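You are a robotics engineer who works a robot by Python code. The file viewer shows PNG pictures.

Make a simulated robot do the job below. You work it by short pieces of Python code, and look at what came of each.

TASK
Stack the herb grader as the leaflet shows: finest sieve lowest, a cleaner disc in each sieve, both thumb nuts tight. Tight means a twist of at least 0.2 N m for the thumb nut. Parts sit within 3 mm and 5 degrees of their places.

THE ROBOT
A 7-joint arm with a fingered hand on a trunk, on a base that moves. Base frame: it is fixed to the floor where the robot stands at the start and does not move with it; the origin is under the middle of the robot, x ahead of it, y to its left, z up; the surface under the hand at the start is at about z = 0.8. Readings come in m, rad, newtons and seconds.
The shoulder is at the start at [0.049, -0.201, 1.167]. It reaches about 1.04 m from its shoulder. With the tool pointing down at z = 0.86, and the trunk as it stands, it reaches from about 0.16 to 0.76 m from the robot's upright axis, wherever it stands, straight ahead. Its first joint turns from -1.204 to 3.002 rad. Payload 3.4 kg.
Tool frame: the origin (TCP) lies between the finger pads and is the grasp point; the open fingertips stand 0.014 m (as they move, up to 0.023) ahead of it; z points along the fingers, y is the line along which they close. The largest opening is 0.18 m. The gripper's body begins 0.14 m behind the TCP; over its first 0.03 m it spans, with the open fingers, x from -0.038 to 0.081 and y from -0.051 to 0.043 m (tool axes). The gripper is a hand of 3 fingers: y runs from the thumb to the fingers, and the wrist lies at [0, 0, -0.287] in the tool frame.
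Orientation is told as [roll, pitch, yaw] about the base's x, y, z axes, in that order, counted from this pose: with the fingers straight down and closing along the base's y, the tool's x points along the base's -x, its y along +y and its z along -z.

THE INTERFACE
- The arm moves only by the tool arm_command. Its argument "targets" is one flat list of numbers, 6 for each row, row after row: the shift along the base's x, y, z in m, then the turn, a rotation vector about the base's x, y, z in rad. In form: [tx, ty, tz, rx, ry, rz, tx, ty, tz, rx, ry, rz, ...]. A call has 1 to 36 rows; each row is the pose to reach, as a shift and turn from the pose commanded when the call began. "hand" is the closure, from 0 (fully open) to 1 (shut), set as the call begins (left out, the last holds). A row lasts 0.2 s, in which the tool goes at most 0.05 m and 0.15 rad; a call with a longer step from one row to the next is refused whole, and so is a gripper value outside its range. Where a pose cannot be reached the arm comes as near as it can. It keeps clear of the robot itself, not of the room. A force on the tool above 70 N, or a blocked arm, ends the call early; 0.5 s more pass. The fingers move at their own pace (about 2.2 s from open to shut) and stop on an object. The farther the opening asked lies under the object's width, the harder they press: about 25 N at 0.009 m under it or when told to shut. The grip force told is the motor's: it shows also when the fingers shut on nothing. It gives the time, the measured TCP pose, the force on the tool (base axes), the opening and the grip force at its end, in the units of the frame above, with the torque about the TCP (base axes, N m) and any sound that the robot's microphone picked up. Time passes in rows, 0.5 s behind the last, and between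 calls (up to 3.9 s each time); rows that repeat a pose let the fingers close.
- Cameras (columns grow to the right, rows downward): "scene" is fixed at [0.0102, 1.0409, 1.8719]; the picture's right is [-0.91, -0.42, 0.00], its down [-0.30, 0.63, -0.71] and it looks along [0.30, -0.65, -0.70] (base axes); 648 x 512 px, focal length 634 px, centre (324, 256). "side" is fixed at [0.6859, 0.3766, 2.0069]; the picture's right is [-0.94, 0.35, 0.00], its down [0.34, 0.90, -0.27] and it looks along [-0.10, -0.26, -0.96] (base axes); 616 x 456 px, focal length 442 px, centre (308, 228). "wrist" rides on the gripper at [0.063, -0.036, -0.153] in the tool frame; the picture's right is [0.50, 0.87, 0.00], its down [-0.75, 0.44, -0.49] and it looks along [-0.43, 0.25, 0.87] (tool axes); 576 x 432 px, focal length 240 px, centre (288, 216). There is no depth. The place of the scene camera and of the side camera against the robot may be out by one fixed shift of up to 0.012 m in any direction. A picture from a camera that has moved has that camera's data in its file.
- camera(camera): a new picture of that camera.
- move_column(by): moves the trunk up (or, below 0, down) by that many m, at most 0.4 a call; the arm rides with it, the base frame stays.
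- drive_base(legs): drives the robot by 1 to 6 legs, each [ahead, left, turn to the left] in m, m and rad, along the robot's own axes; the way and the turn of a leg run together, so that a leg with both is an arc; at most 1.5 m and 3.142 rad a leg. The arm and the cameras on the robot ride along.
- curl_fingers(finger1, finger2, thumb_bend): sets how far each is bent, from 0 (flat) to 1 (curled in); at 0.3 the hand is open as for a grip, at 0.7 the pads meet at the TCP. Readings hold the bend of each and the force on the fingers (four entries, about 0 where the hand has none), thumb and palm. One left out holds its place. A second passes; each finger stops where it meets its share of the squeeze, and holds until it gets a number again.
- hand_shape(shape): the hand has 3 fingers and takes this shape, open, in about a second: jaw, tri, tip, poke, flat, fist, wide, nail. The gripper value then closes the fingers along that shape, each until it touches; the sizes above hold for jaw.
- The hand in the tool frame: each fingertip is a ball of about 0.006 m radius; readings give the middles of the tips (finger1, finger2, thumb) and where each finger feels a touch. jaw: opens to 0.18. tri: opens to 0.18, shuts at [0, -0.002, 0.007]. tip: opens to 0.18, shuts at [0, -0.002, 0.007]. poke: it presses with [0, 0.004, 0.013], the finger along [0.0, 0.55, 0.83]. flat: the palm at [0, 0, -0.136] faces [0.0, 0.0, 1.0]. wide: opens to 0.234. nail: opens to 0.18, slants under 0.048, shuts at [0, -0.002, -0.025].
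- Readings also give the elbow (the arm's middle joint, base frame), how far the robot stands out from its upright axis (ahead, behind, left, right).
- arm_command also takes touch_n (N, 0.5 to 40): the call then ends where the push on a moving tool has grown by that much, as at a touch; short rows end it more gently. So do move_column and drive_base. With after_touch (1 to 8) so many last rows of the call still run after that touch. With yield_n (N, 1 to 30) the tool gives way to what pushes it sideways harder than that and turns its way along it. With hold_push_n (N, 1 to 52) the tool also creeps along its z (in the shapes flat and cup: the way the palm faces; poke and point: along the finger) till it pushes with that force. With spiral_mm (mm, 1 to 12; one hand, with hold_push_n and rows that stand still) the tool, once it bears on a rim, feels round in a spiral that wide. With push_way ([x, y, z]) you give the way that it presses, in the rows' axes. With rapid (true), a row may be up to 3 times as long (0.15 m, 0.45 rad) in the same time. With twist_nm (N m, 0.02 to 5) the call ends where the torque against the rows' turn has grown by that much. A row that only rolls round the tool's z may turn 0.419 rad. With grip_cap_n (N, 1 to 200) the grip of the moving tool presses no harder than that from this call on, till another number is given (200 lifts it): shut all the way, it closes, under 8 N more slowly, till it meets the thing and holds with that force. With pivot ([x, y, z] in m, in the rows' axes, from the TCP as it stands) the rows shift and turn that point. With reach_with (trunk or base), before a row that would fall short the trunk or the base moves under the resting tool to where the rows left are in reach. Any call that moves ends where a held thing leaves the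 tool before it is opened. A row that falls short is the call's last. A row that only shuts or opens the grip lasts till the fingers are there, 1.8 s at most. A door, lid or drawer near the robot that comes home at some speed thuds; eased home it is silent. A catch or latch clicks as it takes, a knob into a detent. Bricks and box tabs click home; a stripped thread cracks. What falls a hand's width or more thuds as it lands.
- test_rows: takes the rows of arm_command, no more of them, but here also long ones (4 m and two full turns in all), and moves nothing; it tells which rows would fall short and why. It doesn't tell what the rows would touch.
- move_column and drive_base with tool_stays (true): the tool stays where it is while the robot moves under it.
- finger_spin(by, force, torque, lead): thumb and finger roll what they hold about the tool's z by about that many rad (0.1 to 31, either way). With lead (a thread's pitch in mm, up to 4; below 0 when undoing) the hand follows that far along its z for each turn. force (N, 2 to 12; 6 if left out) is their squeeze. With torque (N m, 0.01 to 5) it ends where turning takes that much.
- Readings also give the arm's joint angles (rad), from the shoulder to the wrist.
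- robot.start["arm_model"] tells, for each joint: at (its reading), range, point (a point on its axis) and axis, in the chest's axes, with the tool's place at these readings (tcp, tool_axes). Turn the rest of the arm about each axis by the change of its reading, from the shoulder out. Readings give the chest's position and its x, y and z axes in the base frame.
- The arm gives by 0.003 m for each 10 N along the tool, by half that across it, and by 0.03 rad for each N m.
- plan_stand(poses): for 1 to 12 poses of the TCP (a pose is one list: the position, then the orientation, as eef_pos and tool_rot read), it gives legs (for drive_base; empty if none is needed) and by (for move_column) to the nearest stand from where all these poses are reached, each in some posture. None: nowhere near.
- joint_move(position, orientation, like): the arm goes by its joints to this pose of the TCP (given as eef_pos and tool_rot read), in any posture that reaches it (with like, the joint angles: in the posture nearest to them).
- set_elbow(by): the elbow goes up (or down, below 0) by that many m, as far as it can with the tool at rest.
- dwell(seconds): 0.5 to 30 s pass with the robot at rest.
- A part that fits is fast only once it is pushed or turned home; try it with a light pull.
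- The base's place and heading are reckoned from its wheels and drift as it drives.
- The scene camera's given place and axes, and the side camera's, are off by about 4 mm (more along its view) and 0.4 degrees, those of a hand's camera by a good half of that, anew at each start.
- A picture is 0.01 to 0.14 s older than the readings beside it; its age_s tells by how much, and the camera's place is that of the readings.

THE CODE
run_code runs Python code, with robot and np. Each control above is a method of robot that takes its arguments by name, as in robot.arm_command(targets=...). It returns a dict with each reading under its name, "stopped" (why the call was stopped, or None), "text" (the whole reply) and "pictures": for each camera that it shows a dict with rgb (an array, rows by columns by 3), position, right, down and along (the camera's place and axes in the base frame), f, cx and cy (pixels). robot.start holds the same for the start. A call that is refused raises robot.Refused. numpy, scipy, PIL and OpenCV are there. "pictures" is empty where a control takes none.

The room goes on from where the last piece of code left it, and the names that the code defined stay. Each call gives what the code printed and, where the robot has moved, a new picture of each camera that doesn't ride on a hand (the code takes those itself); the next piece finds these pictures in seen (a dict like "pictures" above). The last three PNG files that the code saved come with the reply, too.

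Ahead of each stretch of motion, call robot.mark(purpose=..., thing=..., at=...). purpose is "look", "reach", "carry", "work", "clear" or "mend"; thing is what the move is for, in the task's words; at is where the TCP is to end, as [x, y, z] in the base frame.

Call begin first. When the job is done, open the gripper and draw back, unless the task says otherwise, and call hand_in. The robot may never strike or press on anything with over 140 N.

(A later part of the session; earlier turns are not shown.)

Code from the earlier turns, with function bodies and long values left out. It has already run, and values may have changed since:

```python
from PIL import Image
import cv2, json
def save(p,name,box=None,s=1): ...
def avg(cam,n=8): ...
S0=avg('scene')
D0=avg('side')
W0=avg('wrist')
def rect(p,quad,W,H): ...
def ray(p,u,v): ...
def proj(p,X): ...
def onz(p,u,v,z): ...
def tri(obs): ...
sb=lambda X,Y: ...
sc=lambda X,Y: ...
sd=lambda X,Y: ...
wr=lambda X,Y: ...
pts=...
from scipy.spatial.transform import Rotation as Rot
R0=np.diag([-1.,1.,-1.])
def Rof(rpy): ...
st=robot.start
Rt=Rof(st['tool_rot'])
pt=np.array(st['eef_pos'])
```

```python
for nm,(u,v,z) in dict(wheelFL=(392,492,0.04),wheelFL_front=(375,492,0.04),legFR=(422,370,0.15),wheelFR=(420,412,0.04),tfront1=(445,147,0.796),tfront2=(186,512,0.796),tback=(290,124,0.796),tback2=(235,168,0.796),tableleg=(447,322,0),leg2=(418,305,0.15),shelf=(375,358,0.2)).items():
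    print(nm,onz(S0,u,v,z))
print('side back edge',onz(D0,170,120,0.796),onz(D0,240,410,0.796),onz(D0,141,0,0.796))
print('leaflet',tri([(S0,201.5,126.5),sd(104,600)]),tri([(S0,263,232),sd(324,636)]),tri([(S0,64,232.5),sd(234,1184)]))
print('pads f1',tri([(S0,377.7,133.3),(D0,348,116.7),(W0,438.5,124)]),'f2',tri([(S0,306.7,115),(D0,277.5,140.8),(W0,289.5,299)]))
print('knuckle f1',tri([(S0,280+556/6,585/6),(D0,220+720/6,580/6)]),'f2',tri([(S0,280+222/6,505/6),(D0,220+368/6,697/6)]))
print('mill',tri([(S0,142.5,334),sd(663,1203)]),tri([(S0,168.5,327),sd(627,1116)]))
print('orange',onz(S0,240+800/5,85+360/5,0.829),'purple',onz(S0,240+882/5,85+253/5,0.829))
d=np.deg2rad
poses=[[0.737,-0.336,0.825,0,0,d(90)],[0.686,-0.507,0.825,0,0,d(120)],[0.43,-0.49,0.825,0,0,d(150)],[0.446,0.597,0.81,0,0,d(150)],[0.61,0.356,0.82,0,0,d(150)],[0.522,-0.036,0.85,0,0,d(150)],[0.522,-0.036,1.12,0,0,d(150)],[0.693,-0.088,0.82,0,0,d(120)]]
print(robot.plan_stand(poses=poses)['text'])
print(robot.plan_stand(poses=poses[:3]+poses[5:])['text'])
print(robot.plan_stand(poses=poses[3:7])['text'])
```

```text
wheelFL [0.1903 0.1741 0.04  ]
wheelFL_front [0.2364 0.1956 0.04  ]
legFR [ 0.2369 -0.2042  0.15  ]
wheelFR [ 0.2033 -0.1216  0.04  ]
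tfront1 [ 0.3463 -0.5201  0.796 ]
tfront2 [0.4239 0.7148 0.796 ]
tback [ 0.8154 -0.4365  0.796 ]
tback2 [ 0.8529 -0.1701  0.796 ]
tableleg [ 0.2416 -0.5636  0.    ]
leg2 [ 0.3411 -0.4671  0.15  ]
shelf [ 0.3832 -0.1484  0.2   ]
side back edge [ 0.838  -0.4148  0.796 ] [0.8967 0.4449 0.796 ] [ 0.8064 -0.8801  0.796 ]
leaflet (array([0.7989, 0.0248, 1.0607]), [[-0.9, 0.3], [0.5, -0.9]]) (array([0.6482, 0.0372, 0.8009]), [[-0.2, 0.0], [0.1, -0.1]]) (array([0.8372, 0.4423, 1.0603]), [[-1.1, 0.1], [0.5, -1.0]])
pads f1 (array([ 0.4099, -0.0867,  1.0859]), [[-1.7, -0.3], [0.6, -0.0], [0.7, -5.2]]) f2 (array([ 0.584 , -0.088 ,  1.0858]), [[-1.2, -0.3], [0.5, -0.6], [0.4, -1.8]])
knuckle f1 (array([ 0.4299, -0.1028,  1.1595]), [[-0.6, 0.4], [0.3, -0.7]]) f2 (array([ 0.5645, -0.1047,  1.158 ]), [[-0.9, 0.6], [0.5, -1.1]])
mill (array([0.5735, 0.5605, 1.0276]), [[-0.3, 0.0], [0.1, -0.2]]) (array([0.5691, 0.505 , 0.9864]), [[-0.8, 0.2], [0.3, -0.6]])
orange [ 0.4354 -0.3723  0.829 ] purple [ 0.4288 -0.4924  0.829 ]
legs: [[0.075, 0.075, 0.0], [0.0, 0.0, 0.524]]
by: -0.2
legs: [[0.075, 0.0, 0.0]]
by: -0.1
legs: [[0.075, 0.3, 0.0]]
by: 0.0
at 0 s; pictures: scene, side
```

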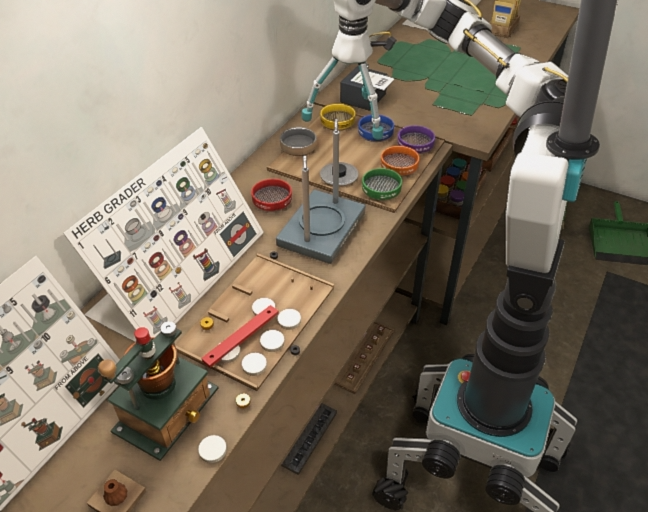

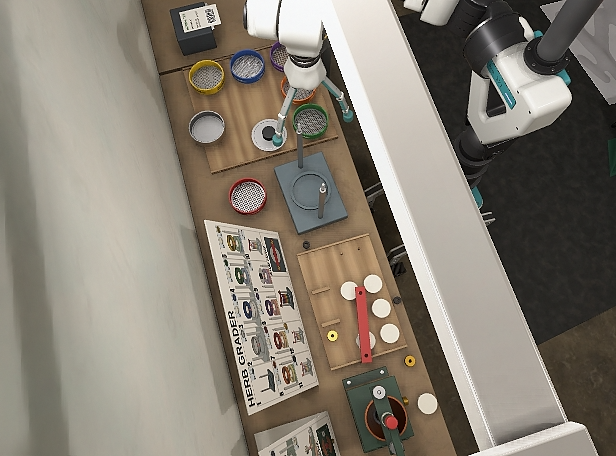

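```python
from scipy.optimize import least_squares
AM=robot.start['arm_model']
qa=np.array(AM['at']); qr=np.array(AM['range']); JP=np.array(AM['point']); JA=np.array(AM['axis']); JA/=np.linalg.norm(JA,axis=1)[:,None]
T0p=np.array(AM['tcp']); T0R=np.array(AM['tool_axes']).T
def fk(q,cp,cR):
    R=np.eye(3); t=np.zeros(3); pts=[];axs=[]
    for i in range(7):
        pts.append(R@JP[i]+t); axs.append(R@JA[i])
        Ri=Rot.from_rotvec(JA[i]*(q[i]-qa[i])).as_matrix()
        t=R@(JP[i]-Ri@JP[i])+t; R=R@Ri
    return cp+cR@(R@T0p+t), cR@R@T0R, cp+np.array(pts)@cR.T, np.array(axs)@cR.T
cp0=np.array(st['chest position']); cR0=np.array(st['chest axes']).T
p,R,pts_,axs=fk(np.array(st['joint angles']),cp0,cR0); print(p,st['eef_pos']); print(pts_); print(axs)
for e in (0.04,0.2,0.3,0.5,0.7,1.0):
    q=qa.copy(); q[3]=e; P=fk(q,cp0,cR0)[2]; print(e,np.linalg.norm(P[5]-P[1]))
def ik(pos,yaw,q0,cp,cR,w=0.003):
    Rg=Rof([0,0,yaw])
    def f(q):
        p,R,_,_=fk(q,cp,cR)
        return np.r_[p-pos,0.3*Rot.from_matrix(R@Rg.T).as_rotvec(),w*(q-q0)]
    s=least_squares(f,np.clip(q0,qr[:,0]+.03,qr[:,1]-.03),bounds=(qr[:,0]+.02,qr[:,1]-.02))
    return s.x,np.linalg.norm(s.fun[:6])
def chest(bx,by,h,dz):
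    Rz=Rot.from_euler('z',h).as_matrix(); return Rz@cp0+np.array([bx,by,dz]),Rz@cR0
tg=dict(pan=([0.737,-0.336,0.825],90),stackhi=([0.522,-0.036,1.11],150),stacklo=([0.522,-0.036,0.85],150),yellow=([0.686,-0.507,0.825],120),purple=([0.43,-0.49,0.825],150),red=([0.693,-0.088,0.82],120),d2=([0.456,0.266,0.82],150),d3=([0.461,0.335,0.82],150),d4=([0.466,0.403,0.82],150),d6=([0.446,0.597,0.81],90),n1=([0.61,0.356,0.82],90))
for stand in [(0,0,0,0),(0.07,0,0,0.1),(0.07,0.08,0,0.08),(0.07,0.25,0,0.15)]:
    print(stand); cp,cR=chest(*stand)
    for k,(pos,y) in tg.items():
        q0=qa.copy(); q0[6]-=d(y); q0[5]=1.5
        q,e=ik(np.array(pos),d(y),q0,cp,cR); print('  ',k,np.round(q,2),round(e,4),fk(q,cp,cR)[2][3])
```

```text
[ 0.4878 -0.1334  1.0902] [0.5016, -0.1383, 1.0858]
[[ 0.0482 -0.1256  1.1672]
 [ 0.0482 -0.2006  1.1672]
 [ 0.1357 -0.2749  1.1788]
 [ 0.3574 -0.4256  1.2202]
 [ 0.4347 -0.3543  1.2741]
 [ 0.4854 -0.1317  1.3773]
 [ 0.4859 -0.1321  1.3224]]
[[ 0.     -1.     -0.0001]
 [ 0.1318 -0.     -0.9913]
 [ 0.7582 -0.6442  0.1008]
 [-0.3588 -0.2829  0.8895]
 [ 0.4481  0.7838  0.43  ]
 [-0.8657  0.5005 -0.01  ]
 [ 0.0084 -0.0057 -1.    ]]
0.04 0.7427757355163215
0.2 0.7389110673438425
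0.3 0.7340970137276988
0.5 0.7189913492101216
0.7 0.6967164030241276
1.0 0.6503707571886184
(0, 0, 0, 0)
   pan [ 1.56  0.59 -1.48  0.64 -1.65  1.52  0.05] 0.0002 [ 0.3843 -0.3876  1.1334]
   stackhi [ 1.94  0.46 -1.37  1.46 -1.35  1.92  0.02] 0.0 [ 0.3917 -0.3433  1.2704]
   stacklo [ 1.58  0.54 -1.53  1.65 -1.64  1.57  0.06] 0.0 [ 0.3943 -0.3693  1.1391]
   yellow [ 1.54  0.82 -1.45  0.59 -1.64  1.51 -0.75] 0.0002 [ 0.3327 -0.4596  1.1349]
   purple [ 1.47  1.55 -1.51  1.72 -1.6   1.44 -0.87] 0.0001 [ 0.0893 -0.5844  1.1609]
   red [ 1.56  0.38 -1.52  0.96 -1.66  1.52  0.06] 0.0001 [ 0.4158 -0.312   1.1282]
   d2 [ 1.56 -0.21 -1.6   1.14 -1.66  1.52  0.31] 0.0001 [ 0.4153 -0.0881  1.1273]
   d3 [ 1.52 -0.38 -1.53  0.9  -1.73  1.54  0.23] 0.0092 [ 0.3897 -0.0276  1.1174]
   d4 [ 1.51 -0.38 -1.53  0.92 -1.73  1.42  0.25] 0.0582 [ 0.3893 -0.0276  1.115 ]
   d6 [ 1.41 -0.38 -1.52  1.   -1.8   1.13  1.36] 0.1987 [ 0.3828 -0.0276  1.0827]
   n1 [ 1.55 -0.38 -1.53  0.57 -1.69  1.38  0.95] 0.0618 [ 0.391  -0.0276  1.1272]
(0.07, 0, 0, 0.1)
   pan [ 1.4   0.77 -1.51  0.99 -1.66  1.36  0.22] 0.0001 [ 0.4063 -0.4457  1.1898]
   stackhi [ 1.81  0.56 -1.41  1.82 -1.39  1.77  0.23] 0.0 [ 0.4563 -0.3787  1.3219]
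   stacklo [ 1.43  0.57 -1.61  1.82 -1.81  1.46  0.22] 0.0 [ 0.4488 -0.3822  1.185 ]
   yellow [ 1.35  1.01 -1.48  0.92 -1.6   1.33 -0.62] 0.0001 [ 0.3394 -0.5093  1.1976]
   purple [ 1.34  1.64 -1.68  1.82 -1.66  1.14 -0.85] 0.0001 [ 0.1211 -0.5867  1.2624]
   red [ 1.42  0.48 -1.58  1.22 -1.74  1.38  0.23] 0.0 [ 0.4628 -0.3511  1.1796]
   d2 [ 1.39 -0.22 -1.69  1.27 -1.82  1.44  0.47] 0.0001 [ 0.4717 -0.0865  1.162 ]
   d3 [ 1.23 -0.38 -1.48  1.02 -2.05  1.56  0.34] 0.0048 [ 0.4317 -0.0277  1.1227]
   d4 [ 1.22 -0.38 -1.47  1.02 -2.06  1.45  0.33] 0.0542 [ 0.4302 -0.0277  1.1194]
   d6 [ 1.1  -0.38 -1.46  1.06 -2.14  1.16  1.4 ] 0.1966 [ 0.4119 -0.0277  1.0857]
   n1 [ 1.33 -0.38 -1.47  0.68 -1.93  1.37  1.06] 0.0461 [ 0.4452 -0.0277  1.1567]
(0.07, 0.08, 0, 0.08)
   pan [ 1.41  0.84 -1.48  0.89 -1.64  1.39  0.05] 0.0001 [ 0.3901 -0.3863  1.1798]
   stackhi [ 1.82  0.76 -1.36  1.87 -1.37  1.83  0.1 ] 0.0 [ 0.4148 -0.3621  1.2992]
   stacklo [ 1.44  0.79 -1.58  1.91 -1.78  1.46  0.09] 0.0 [ 0.4052 -0.3704  1.1816]
   yellow [ 1.37  1.   -1.44  0.67 -1.58  1.37 -0.85] 0.0002 [ 0.3453 -0.426   1.1823]
   purple [ 1.39  1.7  -1.69  1.65 -1.56  1.18 -1.1 ] 0.0001 [ 0.1005 -0.5063  1.2484]
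   red [ 1.44  0.65 -1.56  1.29 -1.71  1.4   0.13] 0.0 [ 0.4359 -0.3269  1.1727]
   d2 [ 1.42 -0.   -1.67  1.54 -1.82  1.47  0.52] 0.0 [ 0.4902 -0.0869  1.1497]
   d3 [ 1.42 -0.18 -1.67  1.31 -1.79  1.46  0.47] 0.0 [ 0.4788 -0.0185  1.1543]
   d4 [ 1.42 -0.37 -1.68  1.04 -1.76  1.44  0.39] 0.0001 [0.4531 0.0499 1.1585]
   d6 [ 1.19 -0.38 -1.47  1.08 -2.06  1.29  1.43] 0.1365 [0.4258 0.0523 1.0906]
   n1 [ 1.43 -0.34 -1.61  0.68 -1.74  1.42  1.04] 0.0001 [0.461  0.0365 1.1642]
(0.07, 0.25, 0, 0.15)
   pan [ 1.32  0.65 -1.35  0.05 -1.59  1.27 -0.62] 0.0108 [ 0.4267 -0.1575  1.212 ]
   stackhi [ 1.67  1.19 -1.36  1.93 -1.49  1.77 -0.3 ] 0.0 [ 0.2893 -0.2966  1.3244]
   stacklo [ 1.33  1.14 -1.62  1.83 -1.81  1.26 -0.31] 0.0 [ 0.2959 -0.2872  1.2523]
   yellow [ 1.33  0.86 -2.55  0.11 -0.33  1.12 -1.38] 0.0569 [ 0.3596 -0.2296  1.2034]
   purple [ 1.15  1.52 -1.71  0.98 -1.19  1.02 -1.69] 0.0002 [ 0.1609 -0.3332  1.2876]
   red [ 1.31  0.85 -1.54  1.12 -1.68  1.26 -0.23] 0.0001 [ 0.3802 -0.2173  1.2207]
   d2 [ 1.28  0.44 -1.68  1.84 -1.98  1.41  0.41] 0.0 [ 0.4525 -0.0843  1.1778]
   d3 [ 1.29  0.25 -1.69  1.69 -1.96  1.41  0.45] 0.0 [ 0.4712 -0.0157  1.1751]
   d4 [ 1.3   0.07 -1.7   1.52 -1.93  1.41  0.45] 0.0 [0.4777 0.0527 1.1766]
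   d6 [ 1.06 -0.38 -1.44  1.   -2.23  1.52  1.35] 0.0145 [0.4045 0.2222 1.1243]
   n1 [ 1.35  0.12 -1.65  1.18 -1.82  1.35  1.1 ] 0.0 [0.4838 0.0335 1.1942]
at 0 s; pictures: none, as the robot has not moved
```

```python
S={'r':robot.start}; LOG=[]; WP=[('start',W0,np.array(st['eef_pos']),np.array(st['tool_rot']))]
def show(r,keys=('t','stopped','eef_pos','tool_rot','force','moment','gripper_width','gripper_force','elbow','joint angles')):
    print(' | '.join(f"{k}:{r.get(k)}" for k in keys))
def upd(r,pr=True):
    S['r']=r; LOG.append({k:v for k,v in r.items() if k!='pictures'})
    if pr: show(r)
    return r
def pos(): return np.array(S['r']['eef_pos'],float)
def Rnow(): return Rof(S['r']['tool_rot'])
def yawnow():
    y=S['r']['tool_rot'][2]; return y+2*np.pi if y<-1.6 else y
def wpic(name,n=3):
    p=avg('wrist',n); WP.append((name,p,pos(),np.array(S['r']['tool_rot']))); return p
robot.mark(purpose='reach',thing='pan',at=[0.737,-0.336,0.825])
upd(robot.move_column(by=0.15)); W1=wpic('col')
upd(robot.drive_base(legs=[[0.048,0.055,0.25]])); W2=wpic('standA')
print(S['r']['text'])
save(W1,'a.png',s=2); save(W2,'b.png',s=2)
```

```text
t:2.3 | stopped:None | eef_pos:[0.5009, -0.1382, 1.2337] | tool_rot:[-0.002, -0.006, -0.001] | force:[0.0, -0.4, 0.8] | moment:[-0.02, -0.03, 0.0] | gripper_width:0.1798 | gripper_force:0.0 | elbow:[0.3389, -0.4192, 1.3716] | joint angles:[1.712, 0.677, -1.201, 1.618, -1.452, 2.011, 2.553]
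t:4.2 | stopped:None | eef_pos:[0.5589, 0.0478, 1.2351] | tool_rot:[-0.002, 0.003, 0.242] | force:[-0.4, 0.0, -0.5] | moment:[-0.02, -0.01, 0.0] | gripper_width:0.1798 | gripper_force:0.0 | elbow:[0.4667, -0.2563, 1.3754] | joint angles:[1.714, 0.653, -1.21, 1.588, -1.456, 2.016, 2.55]
t: 4.2
eef_pos: [0.5589, 0.0478, 1.2351]
tool_rot: [-0.002, 0.003, 0.242]
force: [-0.4, 0.0, -0.5]
moment: [-0.02, -0.01, 0.0]
gripper_width: 0.1798
gripper_force: 0.0
shape: jaw
bend: [0.3, 0.3, 0.3]
finger forces: [0.1, 0.0, 0.0, 0.1, 0.0, 0.0]
fingertips: [[0.0827, 0.0478, 0.0072], [-0.0827, 0.048, 0.0069], [-0.0002, -0.096, 0.0073]]
joint angles: [1.714, 0.653, -1.21, 1.588, -1.456, 2.016, 2.55]
elbow: [0.4667, -0.2563, 1.3754]
trunk travel left (down, up): [-0.423, 0.119]
robot x, y, heading: [0.0402, 0.0623, 0.24]
stands out: [0.612, 0.268, 0.258, 0.504]
chest position: [0.0529, 0.0549, 1.3175]
chest axes: [[0.9709, 0.239, -0.0158], [-0.2389, 0.971, 0.0078], [0.0173, -0.0038, 0.9998]]
at 4 s; pictures: scene, side, a.png, b.png
```

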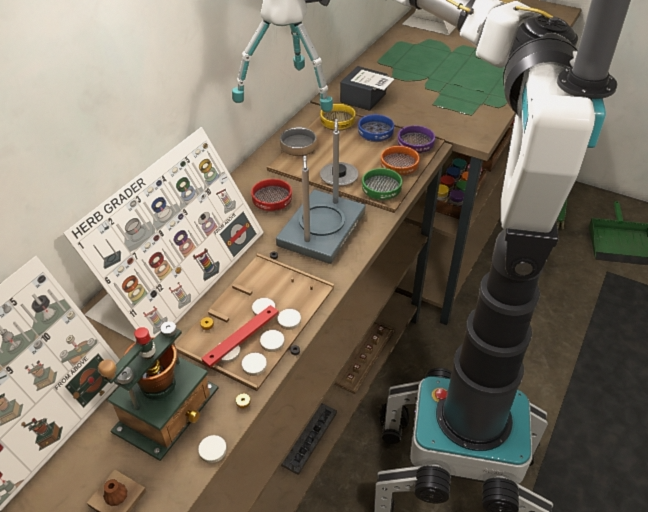

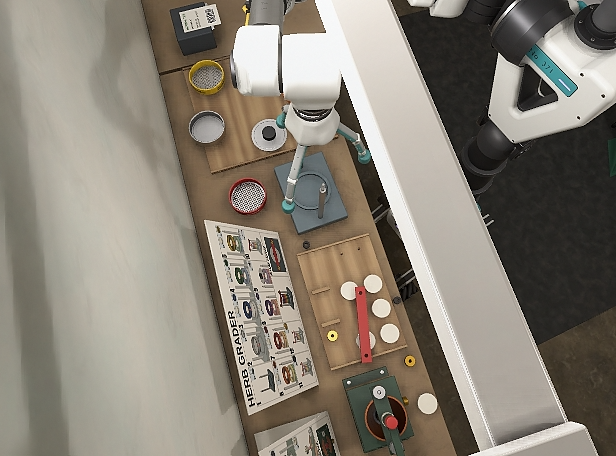

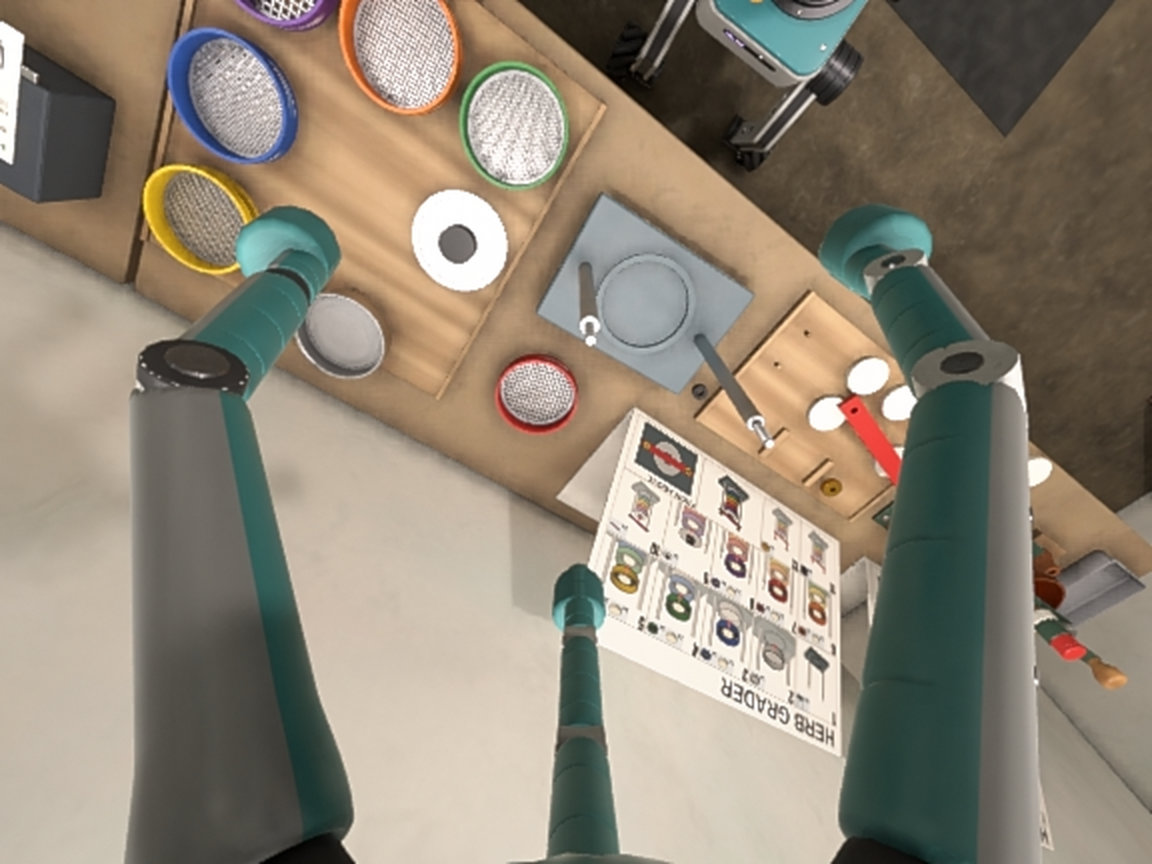

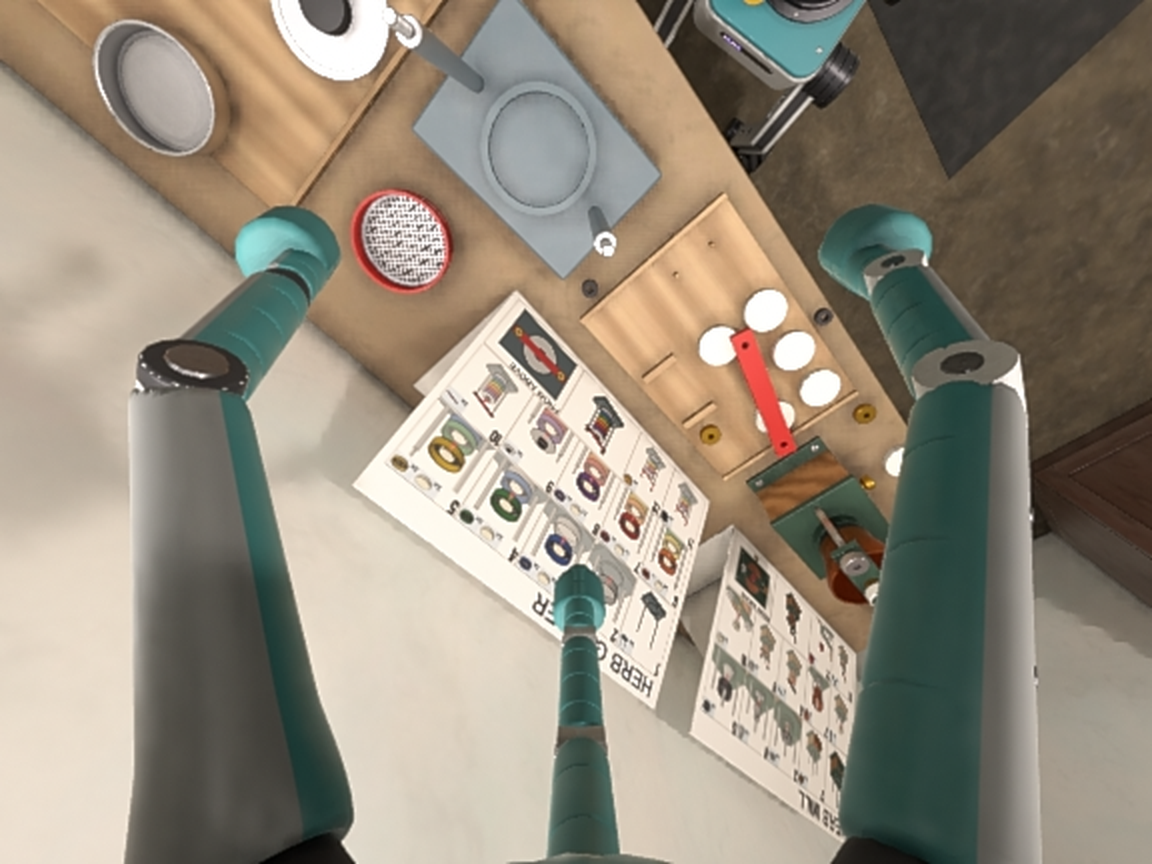

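```python
# camera bundle
CAMS={'S':S0,'D':D0,'W0':W0,'W1':W1,'W2':W2}
TOOL={'W0':WP[0][2:],'W1':WP[1][2:],'W2':WP[2][2:]}
STAND={'W0':0,'W1':0,'W2':1}
OBS={}
def add(cam,dct,s=1,x0=0,y0=0):
    for k,(X,Y) in dct.items(): OBS[(cam,k)]=(x0+X/s,y0+Y/s)
for k,o in pts.items():
    for p,u,v in o:
        OBS[('S' if p is S0 else 'D' if p is D0 else 'W0',k)]=(u,v)
add('W0',dict(rod1top=(276,600),rod2top=(822,877),bc1=(300,92),bc2=(690,352),bc3=(484,596),bc4=(128,396),w1=(537,584),n2=(1240,697),d6=(1338,767),peg1=(739,525),peg2=(821,450)),4,230,80)
def zooms(p,items,name,half=14,s=8,cols=6):
    tiles=[]
    for k,(u,v) in items.items():
        x0,y0=int(round(u))-half,int(round(v))-half
        t=np.array(Image.fromarray(p['rgb']).crop((x0,y0,x0+2*half,y0+2*half)).resize((2*half*s,2*half*s),Image.BICUBIC))
        c=(int((u-x0)*s),int((v-y0)*s)); cv2.drawMarker(t,c,(255,0,255),cv2.MARKER_CROSS,12,1)
        cv2.putText(t,k,(3,14),cv2.FONT_HERSHEY_SIMPLEX,0.5,(0,255,0),1); tiles.append(t)
    while len(tiles)%cols: tiles.append(np.zeros_like(tiles[0]))
    save(np.vstack([np.hstack(tiles[i:i+cols]) for i in range(0,len(tiles),cols)]),name)
add('W1',dict(rod1top=(591,341),rod2top=(769,443),bc1=(604,194),bc2=(753,295),bc3=(680,392),bc4=(538,312),w1=(699,391),d2=(868,376),n1=(831,488),bh1=(853,411),lidknob=(457,245),ring=(646,302),peg1=(777,365),peg2=(808,334),pan=(340,336),red=(536,395)),2)
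add('W2',dict(rod1top=(390,15),rod2top=(607,248),bc2=(661,175),bc3=(565,277),bc4=(414,128),w1=(590,288),w2=(823,317),d2=(766,311),d3=(794,351),d4=(821,388),n1=(711,435),n2=(866,413),bh1=(745,346),bh2=(783,445),ring=(539,148),peg1=(676,274),peg2=(712,243),red=(400,241)),2)
zooms(W1,{k[1]:v for k,v in OBS.items() if k[0]=='W1'},'a.png')
zooms(W2,{k[1]:v for k,v in OBS.items() if k[0]=='W2'},'b.png')
zooms(S0,{k[1]:v for k,v in OBS.items() if k[0]=='S'},'c.png',half=14,s=7,cols=7)
```

```text
at 4 s; pictures: a.png, b.png, c.png
```

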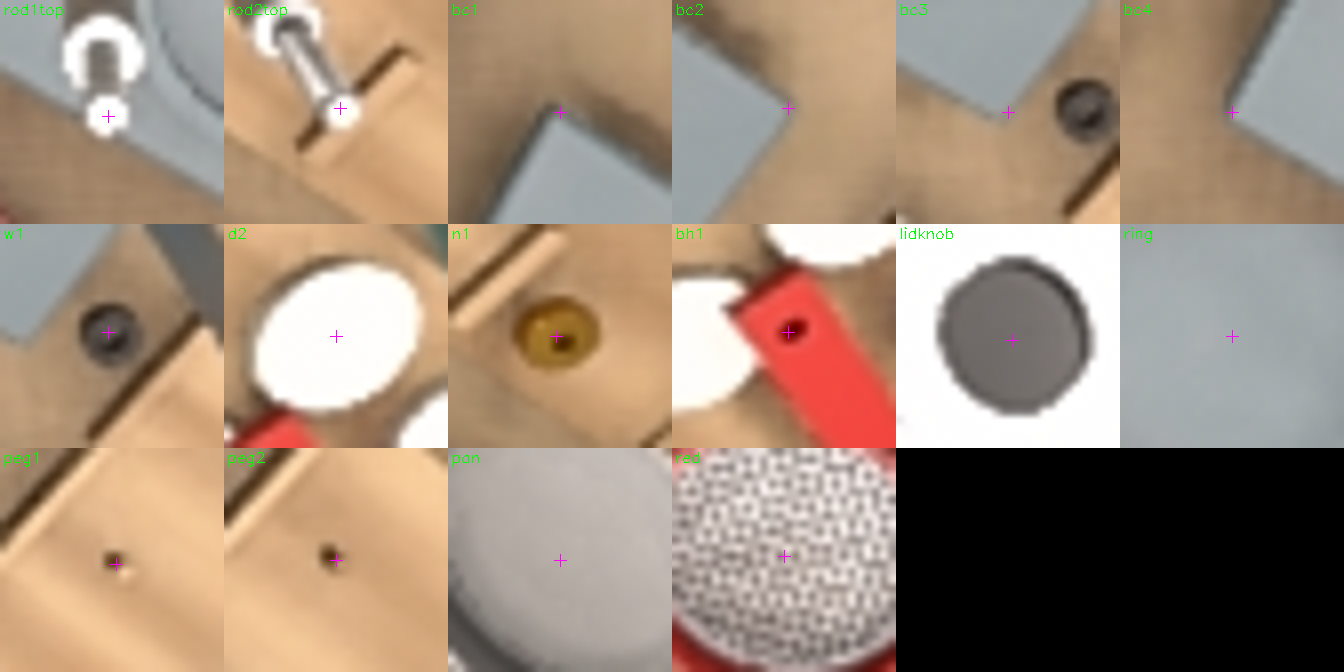

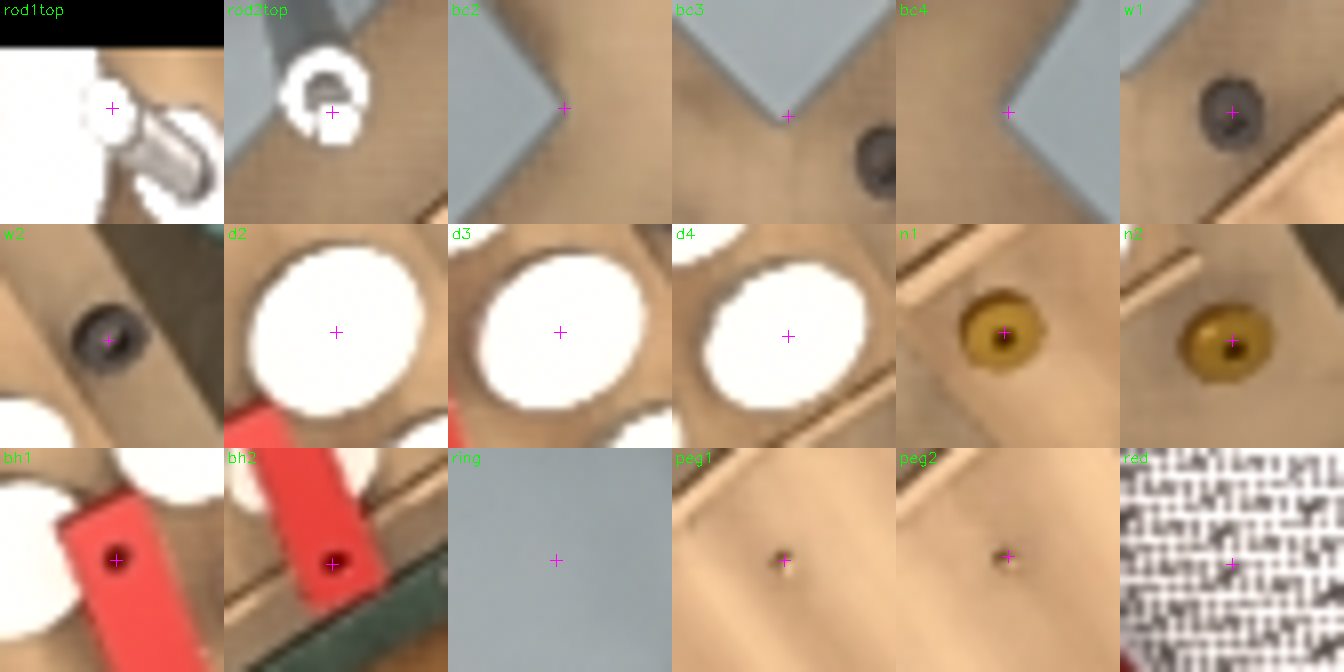

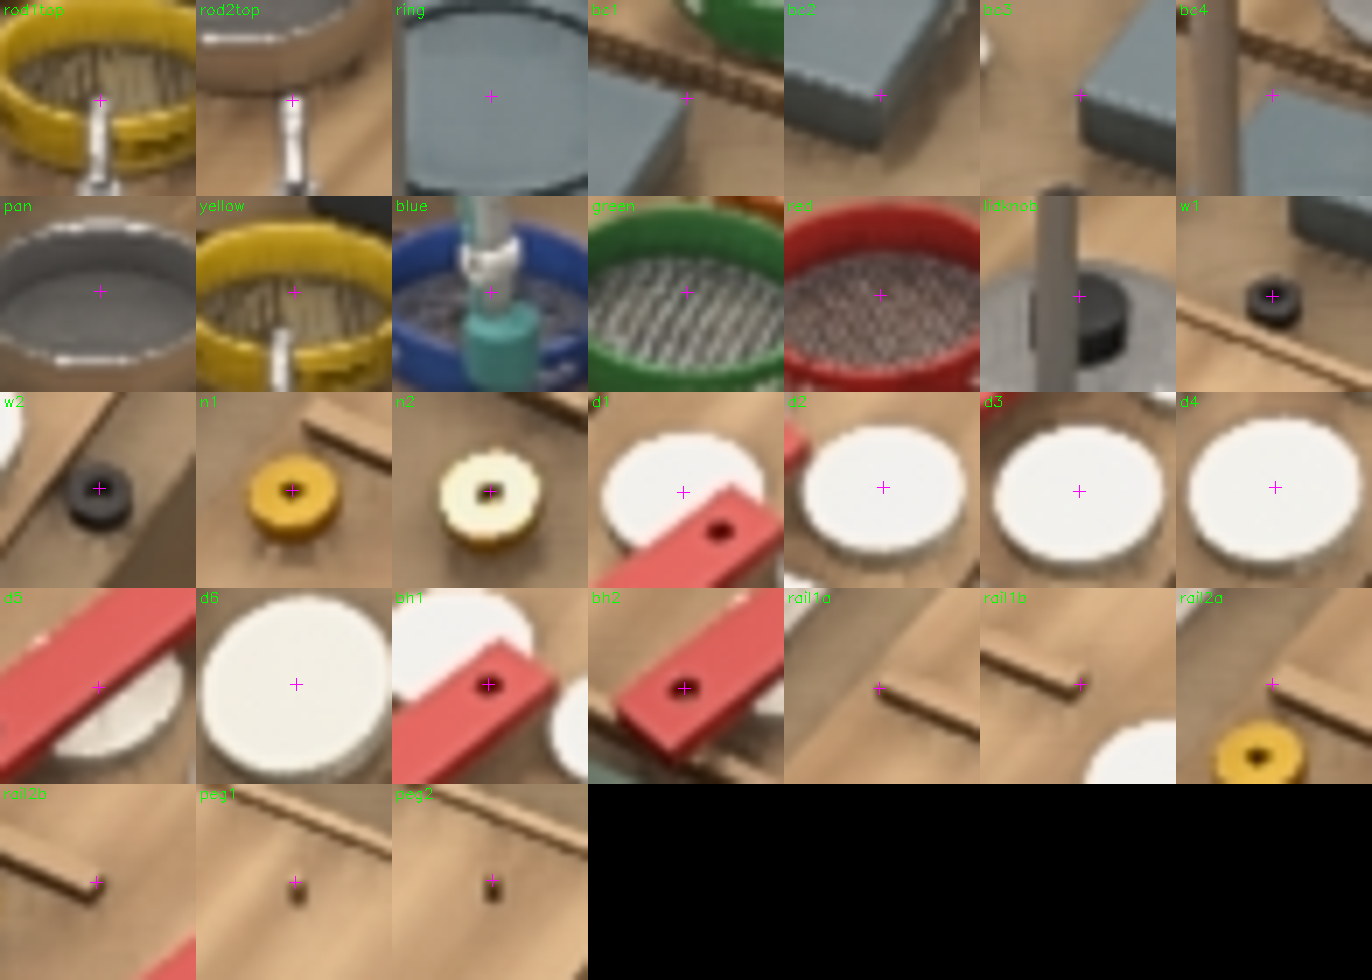

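```python
def nudge(cam,dct):
    for k,(a,b) in dct.items(): OBS[(cam,k)]=(OBS[(cam,k)][0]+a,OBS[(cam,k)][1]+b)
nudge('W1',dict(rod1top=(-.3,0),rod2top=(.1,.4),bc1=(-.6,.6),bc2=(.2,.3),bc3=(-.7,1.4),bc4=(-.6,.9),w1=(.3,.5),n1=(.7,.5),bh1=(.4,-.2),lidknob=(.2,-.2),peg1=(1,1),peg2=(.6,.8)))
nudge('W2',dict(rod1top=(-.2,.5),rod2top=(.9,1.4),bc2=(.1,0),bc3=(-.7,1),bc4=(-1,.1),w1=(.2,.6),w2=(.6,0),n1=(0,.5),n2=(.2,.8),bh2=(.3,0),peg1=(.4,.9),peg2=(.2,.9)))
nudge('S',dict(rod1top=(-.2,.2),bc2=(-.3,.3),bc4=(-.1,-.4)))
for k in list(OBS):
    if k[1] in('ring','pan','red','green','blue','yellow') and k[0][0]=='W': del OBS[k]
def adj(p,dp,rv):
    q=dict(p); R=Rot.from_rotvec(rv).as_matrix()
    q['position']=np.array(p['position'])+dp
    for k in('right','down','along'): q[k]=R@np.array(p[k])
    return q
def rawcam(p):
    M=np.array([p['right'],p['down'],p['along']]).T; U,_,Vt=np.linalg.svd(M); return U@Vt
def mountfix(p,m):   # m: shift and turn in the camera's own axes
    M=rawcam(p); q=dict(p); q['right'],q['down'],q['along']=M.T
    return adj(q,M@m[:3],M@m[3:6])
def standfix(p,s,c=np.array([0.52,0,0.8])):  # odometric frame -> world
    R=Rot.from_euler('z',s[2]).as_matrix(); q=adj(p,0,[0,0,s[2]])
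    q['position']=c+R@(np.array(p['position'])-c)+np.array([s[0],s[1],0]); return q
def BA(pr=True):
    global PT,CAL,MOUNT,STF
    names=sorted({k[1] for k in OBS if sum(1 for j in OBS if j[1]==k[1])>=2})
    ns=max(STAND.values())+1; wn=[c for c in CAMS if c[0]=='W']
    X0=np.array([tri([(CAMS[c],*OBS[(c,k)]) for c,k2 in OBS if k2==k])[0] for k in names])
    def cams(x):
        sh=x[0:3]; C={'S':adj(CAMS['S'],sh+x[3:6],x[6:9]),'D':adj(CAMS['D'],sh+x[9:12],x[12:15])}
        m=x[15:21]; sf=x[21:21+3*ns].reshape(ns,3); e=x[21+3*ns:21+3*ns+6*len(wn)].reshape(-1,6)
        for i,c in enumerate(wn): C[c]=adj(standfix(mountfix(CAMS[c],m),sf[STAND[c]]),e[i,:3],e[i,3:])
        return C,m,sf
    n0=21+3*ns+6*len(wn)
    sig=np.r_[[.006]*3,[.004]*3,[.007]*3,[.004]*3,[.007]*3,[.0025]*3,[.004]*3,np.concatenate([[1e-5]*3 if i==REF else [.006,.006,.015] for i in range(ns)]),np.tile([.0004]*3+[.0008]*3,len(wn))]
    keys=[k for k in OBS if k[1] in names]; idx={k:i for i,k in enumerate(names)}
    bycam={c:[k for k in keys if k[0]==c] for c in CAMS}
    def res(x):
        C,_,_=cams(x); X=x[n0:].reshape(-1,3)
        return np.concatenate([(proj(C[c],X[[idx[k[1]] for k in ks]])-np.array([OBS[k] for k in ks])).ravel()/0.35 for c,ks in bycam.items() if ks]+[x[:n0]/sig])
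    s=least_squares(res,np.r_[np.zeros(n0),X0.ravel()],loss='soft_l1',f_scale=2.0,x_scale=0.001)
    CAL,MOUNT,STF=cams(s.x); X=s.x[n0:].reshape(-1,3); PT=dict(zip(names,X))
    sd_=np.sqrt(np.diag(np.linalg.inv(s.jac.T@s.jac)))
    if pr:
        print('mount',MOUNT,'sd',sd_[15:21]); print('stands',STF); print('fixed',s.x[:15])
        for i,k in enumerate(names): print(k,PT[k],sd_[n0+3*i:n0+3*i+3],{c:np.round(proj(CAL[c],PT[k])-OBS[(c,k)],1).tolist() for c,k2 in keys if k2==k and np.abs(proj(CAL[c],PT[k])-OBS[(c,k)]).max()>0.7})
REF=1
BA()
print([onz(CAL['W2'],u/2,v/2,0.798) for u,v in[(0,55),(415,405)]],[onz(CAL['W1'],u/2,v/2,0.798) for u,v in[(135,285),(555,510)]])
```

```text
mount [ 0.0001 -0.0003 -0.0002 -0.0031  0.0022 -0.001 ] sd [0.0024 0.0024 0.0024 0.0028 0.0027 0.0028]
stands [[-0.0016 -0.0012  0.0025]
 [-0.      0.      0.    ]]
fixed [ 0.0022  0.0005 -0.0004  0.0003  0.0018 -0.0041 -0.0014 -0.0025  0.0006  0.0006 -0.0016  0.0038  0.0033  0.0013 -0.0006]
bc1 [ 0.45   -0.1355  0.8275] [0.003  0.003  0.0038] {}
bc2 [0.4517 0.0705 0.8263] [0.0029 0.0029 0.0036] {'D': [-0.0, -0.8]}
bc3 [0.5983 0.0701 0.8267] [0.003  0.0029 0.0037] {}
bc4 [ 0.596  -0.1368  0.8268] [0.0031 0.0031 0.0039] {}
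bh1 [0.5016 0.2834 0.8266] [0.003  0.0029 0.0036] {}
bh2 [0.5492 0.4364 0.827 ] [0.0032 0.0031 0.0038] {}
blue [ 0.5593 -0.4897  0.8322] [0.0035 0.005  0.0051] {}
d1 [0.5237 0.2666 0.8163] [0.0031 0.003  0.0039] {}
d2 [0.4583 0.2709 0.8157] [0.003  0.0029 0.0037] {}
d3 [0.4635 0.3388 0.816 ] [0.0031 0.003  0.0037] {}
d4 [0.4679 0.407  0.8164] [0.0031 0.0031 0.0038] {}
d5 [0.5337 0.4011 0.8137] [0.0032 0.0031 0.0039] {}
d6 [0.4473 0.6001 0.8071] [0.0034 0.0034 0.004 ] {}
green [ 0.4447 -0.2435  0.8323] [0.0031 0.0038 0.0043] {}
lidknob [ 0.5724 -0.2474  0.8321] [0.0032 0.0033 0.0043] {}
n1 [0.6113 0.3595 0.8193] [0.0032 0.003  0.0037] {}
n2 [0.446  0.4897 0.8126] [0.0032 0.0032 0.0038] {}
pan [ 0.7388 -0.3296  0.8327] [0.0035 0.0043 0.0049] {}
peg1 [0.5064 0.1636 0.8134] [0.003  0.0029 0.0036] {}
peg2 [0.4561 0.1671 0.8137] [0.003  0.0029 0.0036] {}
rail1a [0.6204 0.2365 0.808 ] [0.0032 0.0032 0.0041] {'D': [-0.3, 0.9]}
rail1b [0.5718 0.2387 0.8103] [0.0031 0.003  0.0039] {}
rail2a [0.6277 0.3257 0.8097] [0.0032 0.0032 0.004 ] {}
rail2b [0.5787 0.3285 0.8124] [0.0032 0.0031 0.0039] {}
red [ 0.6946 -0.0851  0.8234] [0.0033 0.0035 0.0043] {}
ring [ 0.5237 -0.0336  0.8308] [0.003  0.0032 0.004 ] {}
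rod1top [ 0.5239 -0.1135  1.073 ] [0.0026 0.0027 0.0029] {}
rod2top [0.5254 0.0468 1.0728] [0.0026 0.0026 0.0028] {}
w1 [0.5882 0.1033 0.8045] [0.003  0.0029 0.0037] {}
w2 [0.4126 0.3339 0.8057] [0.0031 0.003  0.0038] {}
yellow [ 0.6876 -0.4994  0.831 ] [0.0037 0.0053 0.0054] {}
[array([ 0.831 , -0.4695,  0.798 ]), array([0.8667, 0.0423, 0.798 ])] [array([ 0.8188, -0.5689,  0.798 ]), array([0.8652, 0.0354, 0.798 ])]
at 4 s; pictures: none, as the robot has not moved
```

```python
def plan(wps,v=0.042,w=0.13,acc=0.014,rad=0.05,vend=None):
    """wps: [x,y,z,yaw(rad)]; rounded corners, eased speed; returns poses per row"""
    P=[np.r_[pos(),yawnow()]]+[np.array(a,float) for a in wps]
    pts=[P[0]]
    for i in range(1,len(P)-1):
        a,b,c=P[i-1],P[i],P[i+1]; la=np.linalg.norm((b-a)[:3]); lc=np.linalg.norm((c-b)[:3])
        r_=rad[i-1] if isinstance(rad,(list,tuple)) else rad
        A=b+(a-b)*min(r_/max(la,1e-6),0.5 if i>1 else 0.9); C=b+(c-b)*min(r_/max(lc,1e-6),0.5 if i<len(P)-2 else 0.9)
        for t in np.linspace(0,1,15): pts.append((1-t)**2*A+2*t*(1-t)*b+t*t*C)
    pts.append(P[-1]); pts=np.array(pts)
    dd=np.diff(pts,axis=0); ds=np.maximum(np.linalg.norm(dd[:,:3],axis=1),np.abs(dd[:,3])*v/w)+1e-9
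    s=np.r_[0,np.cumsum(ds)]; L=s[-1]
    for n in range(1,200):
        k=np.arange(n); st_=np.minimum(v,np.minimum((k+1)*acc,(n-k)*acc*0.75))
        if st_.sum()>=L: break
    ss=np.cumsum(st_)*L/st_.sum()
    return np.array([np.interp(ss,s,pts[:,j]) for j in range(4)]).T
def rows_of(Q,tilt=None):
    p0,Rn=pos(),Rnow(); y0=yawnow(); out=[]
    e0=Rot.from_matrix(Rn@Rof([0,0,y0]).T).as_rotvec()
    e1=np.zeros(3) if tilt is None else np.array(tilt)
    for i,q in enumerate(Q):
        f=min(1,(i+1)/min(len(Q),4))
        Rg=Rot.from_rotvec(e0*(1-f)+e1*f).as_matrix()@Rof([0,0,q[3]])
        out+=list(q[:3]-p0)+list(Rot.from_matrix(Rg@Rn.T).as_rotvec())
    return [float(x) for x in out]
def go(wps,hand=None,test=False,pr=True,tilt=None,v=0.042,w=0.13,acc=0.014,rad=0.05,**kw):
    Q=plan(wps,v,w,acc,rad)
    assert len(Q)<=36,len(Q)
    rows=rows_of(Q,tilt)
    if test: print(len(Q),robot.test_rows(targets=rows)['text']); return Q
    if hand is not None: kw['hand']=float(hand)
    return upd(robot.arm_command(targets=rows,**kw),pr)
H=lambda wd:1-wd/0.18
wp=[[0.70,-0.25,1.15,d(85)],[0.739,-0.330,0.98,d(115)],[0.739,-0.330,0.885,d(120)]]
Q=go(wp,test=True); print(Q)
```

```text
19 every row is in reach
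fingertips at the last pose, as now bent (base frame): [[0.736, -0.426, 0.878], [0.654, -0.282, 0.878], [0.82, -0.282, 0.878]]
[[ 0.5637  0.0376  1.2322  0.2846]
 [ 0.5734  0.0171  1.2263  0.3698]
 [ 0.588  -0.0135  1.2176  0.4976]
 [ 0.6025 -0.0442  1.2088  0.6254]
 [ 0.617  -0.0748  1.2001  0.7533]
 [ 0.6315 -0.1055  1.1913  0.8811]
 [ 0.6461 -0.1361  1.1825  1.0089]
 [ 0.6606 -0.1668  1.1738  1.1367]
 [ 0.6751 -0.1975  1.165   1.2645]
 [ 0.6893 -0.2273  1.1539  1.3923]
 [ 0.7019 -0.2537  1.1325  1.5201]
 [ 0.7118 -0.2741  1.0988  1.6414]
 [ 0.7201 -0.2913  1.0622  1.754 ]
 [ 0.7285 -0.3085  1.0256  1.8667]
 [ 0.7354 -0.3226  0.9874  1.9663]
 [ 0.7387 -0.3294  0.9469  2.0346]
 [ 0.739  -0.33    0.916   2.0659]
 [ 0.739  -0.33    0.8953  2.0849]
 [ 0.739  -0.33    0.885   2.0944]]
at 4 s; pictures: scene, side
```

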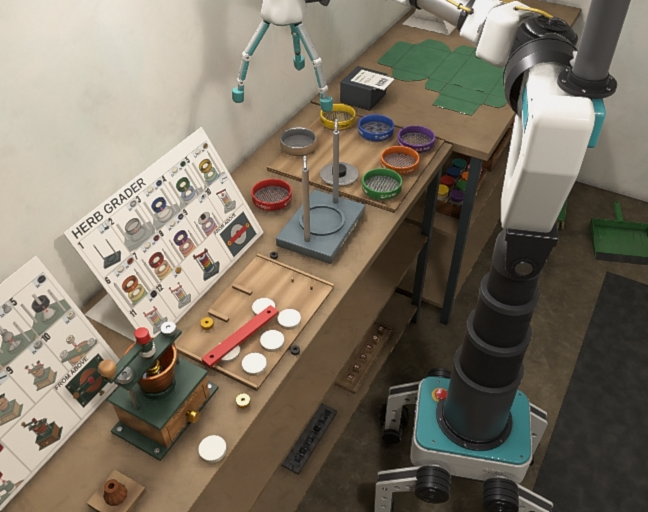

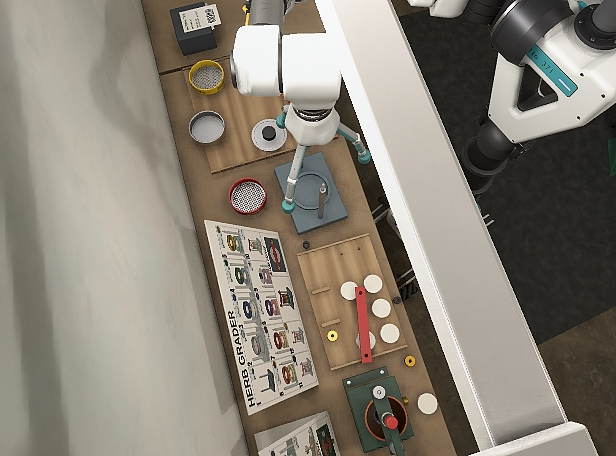

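```python
r=go(wp,hand=H(0.125)); print(r['fingertips'],r['bend'],r['chest position'])
W3=wpic('pan'); save(W3,'a.png',s=2)
S3=avg('scene',4); save(S3,'b.png',(240,20,400,180),6)
```

```text
t:8.4 | stopped:None | eef_pos:[0.7378, -0.3292, 0.8846] | tool_rot:[0.001, -0.003, 2.093] | force:[0.4, 0.2, 0.1] | moment:[0.0, -0.01, 0.0] | gripper_width:0.1252 | gripper_force:0.1 | elbow:[0.387, -0.3903, 1.2639] | joint angles:[1.304, 1.063, -1.518, 0.932, -1.574, 1.332, -0.414]
[[0.0597, 0.0333, 0.0067], [-0.0602, 0.0338, 0.0071], [0.0007, -0.0693, 0.0067]] [0.42, 0.42, 0.42] [0.0529, 0.0498, 1.32]
at 8 s; pictures: scene, side, a.png, b.png
```

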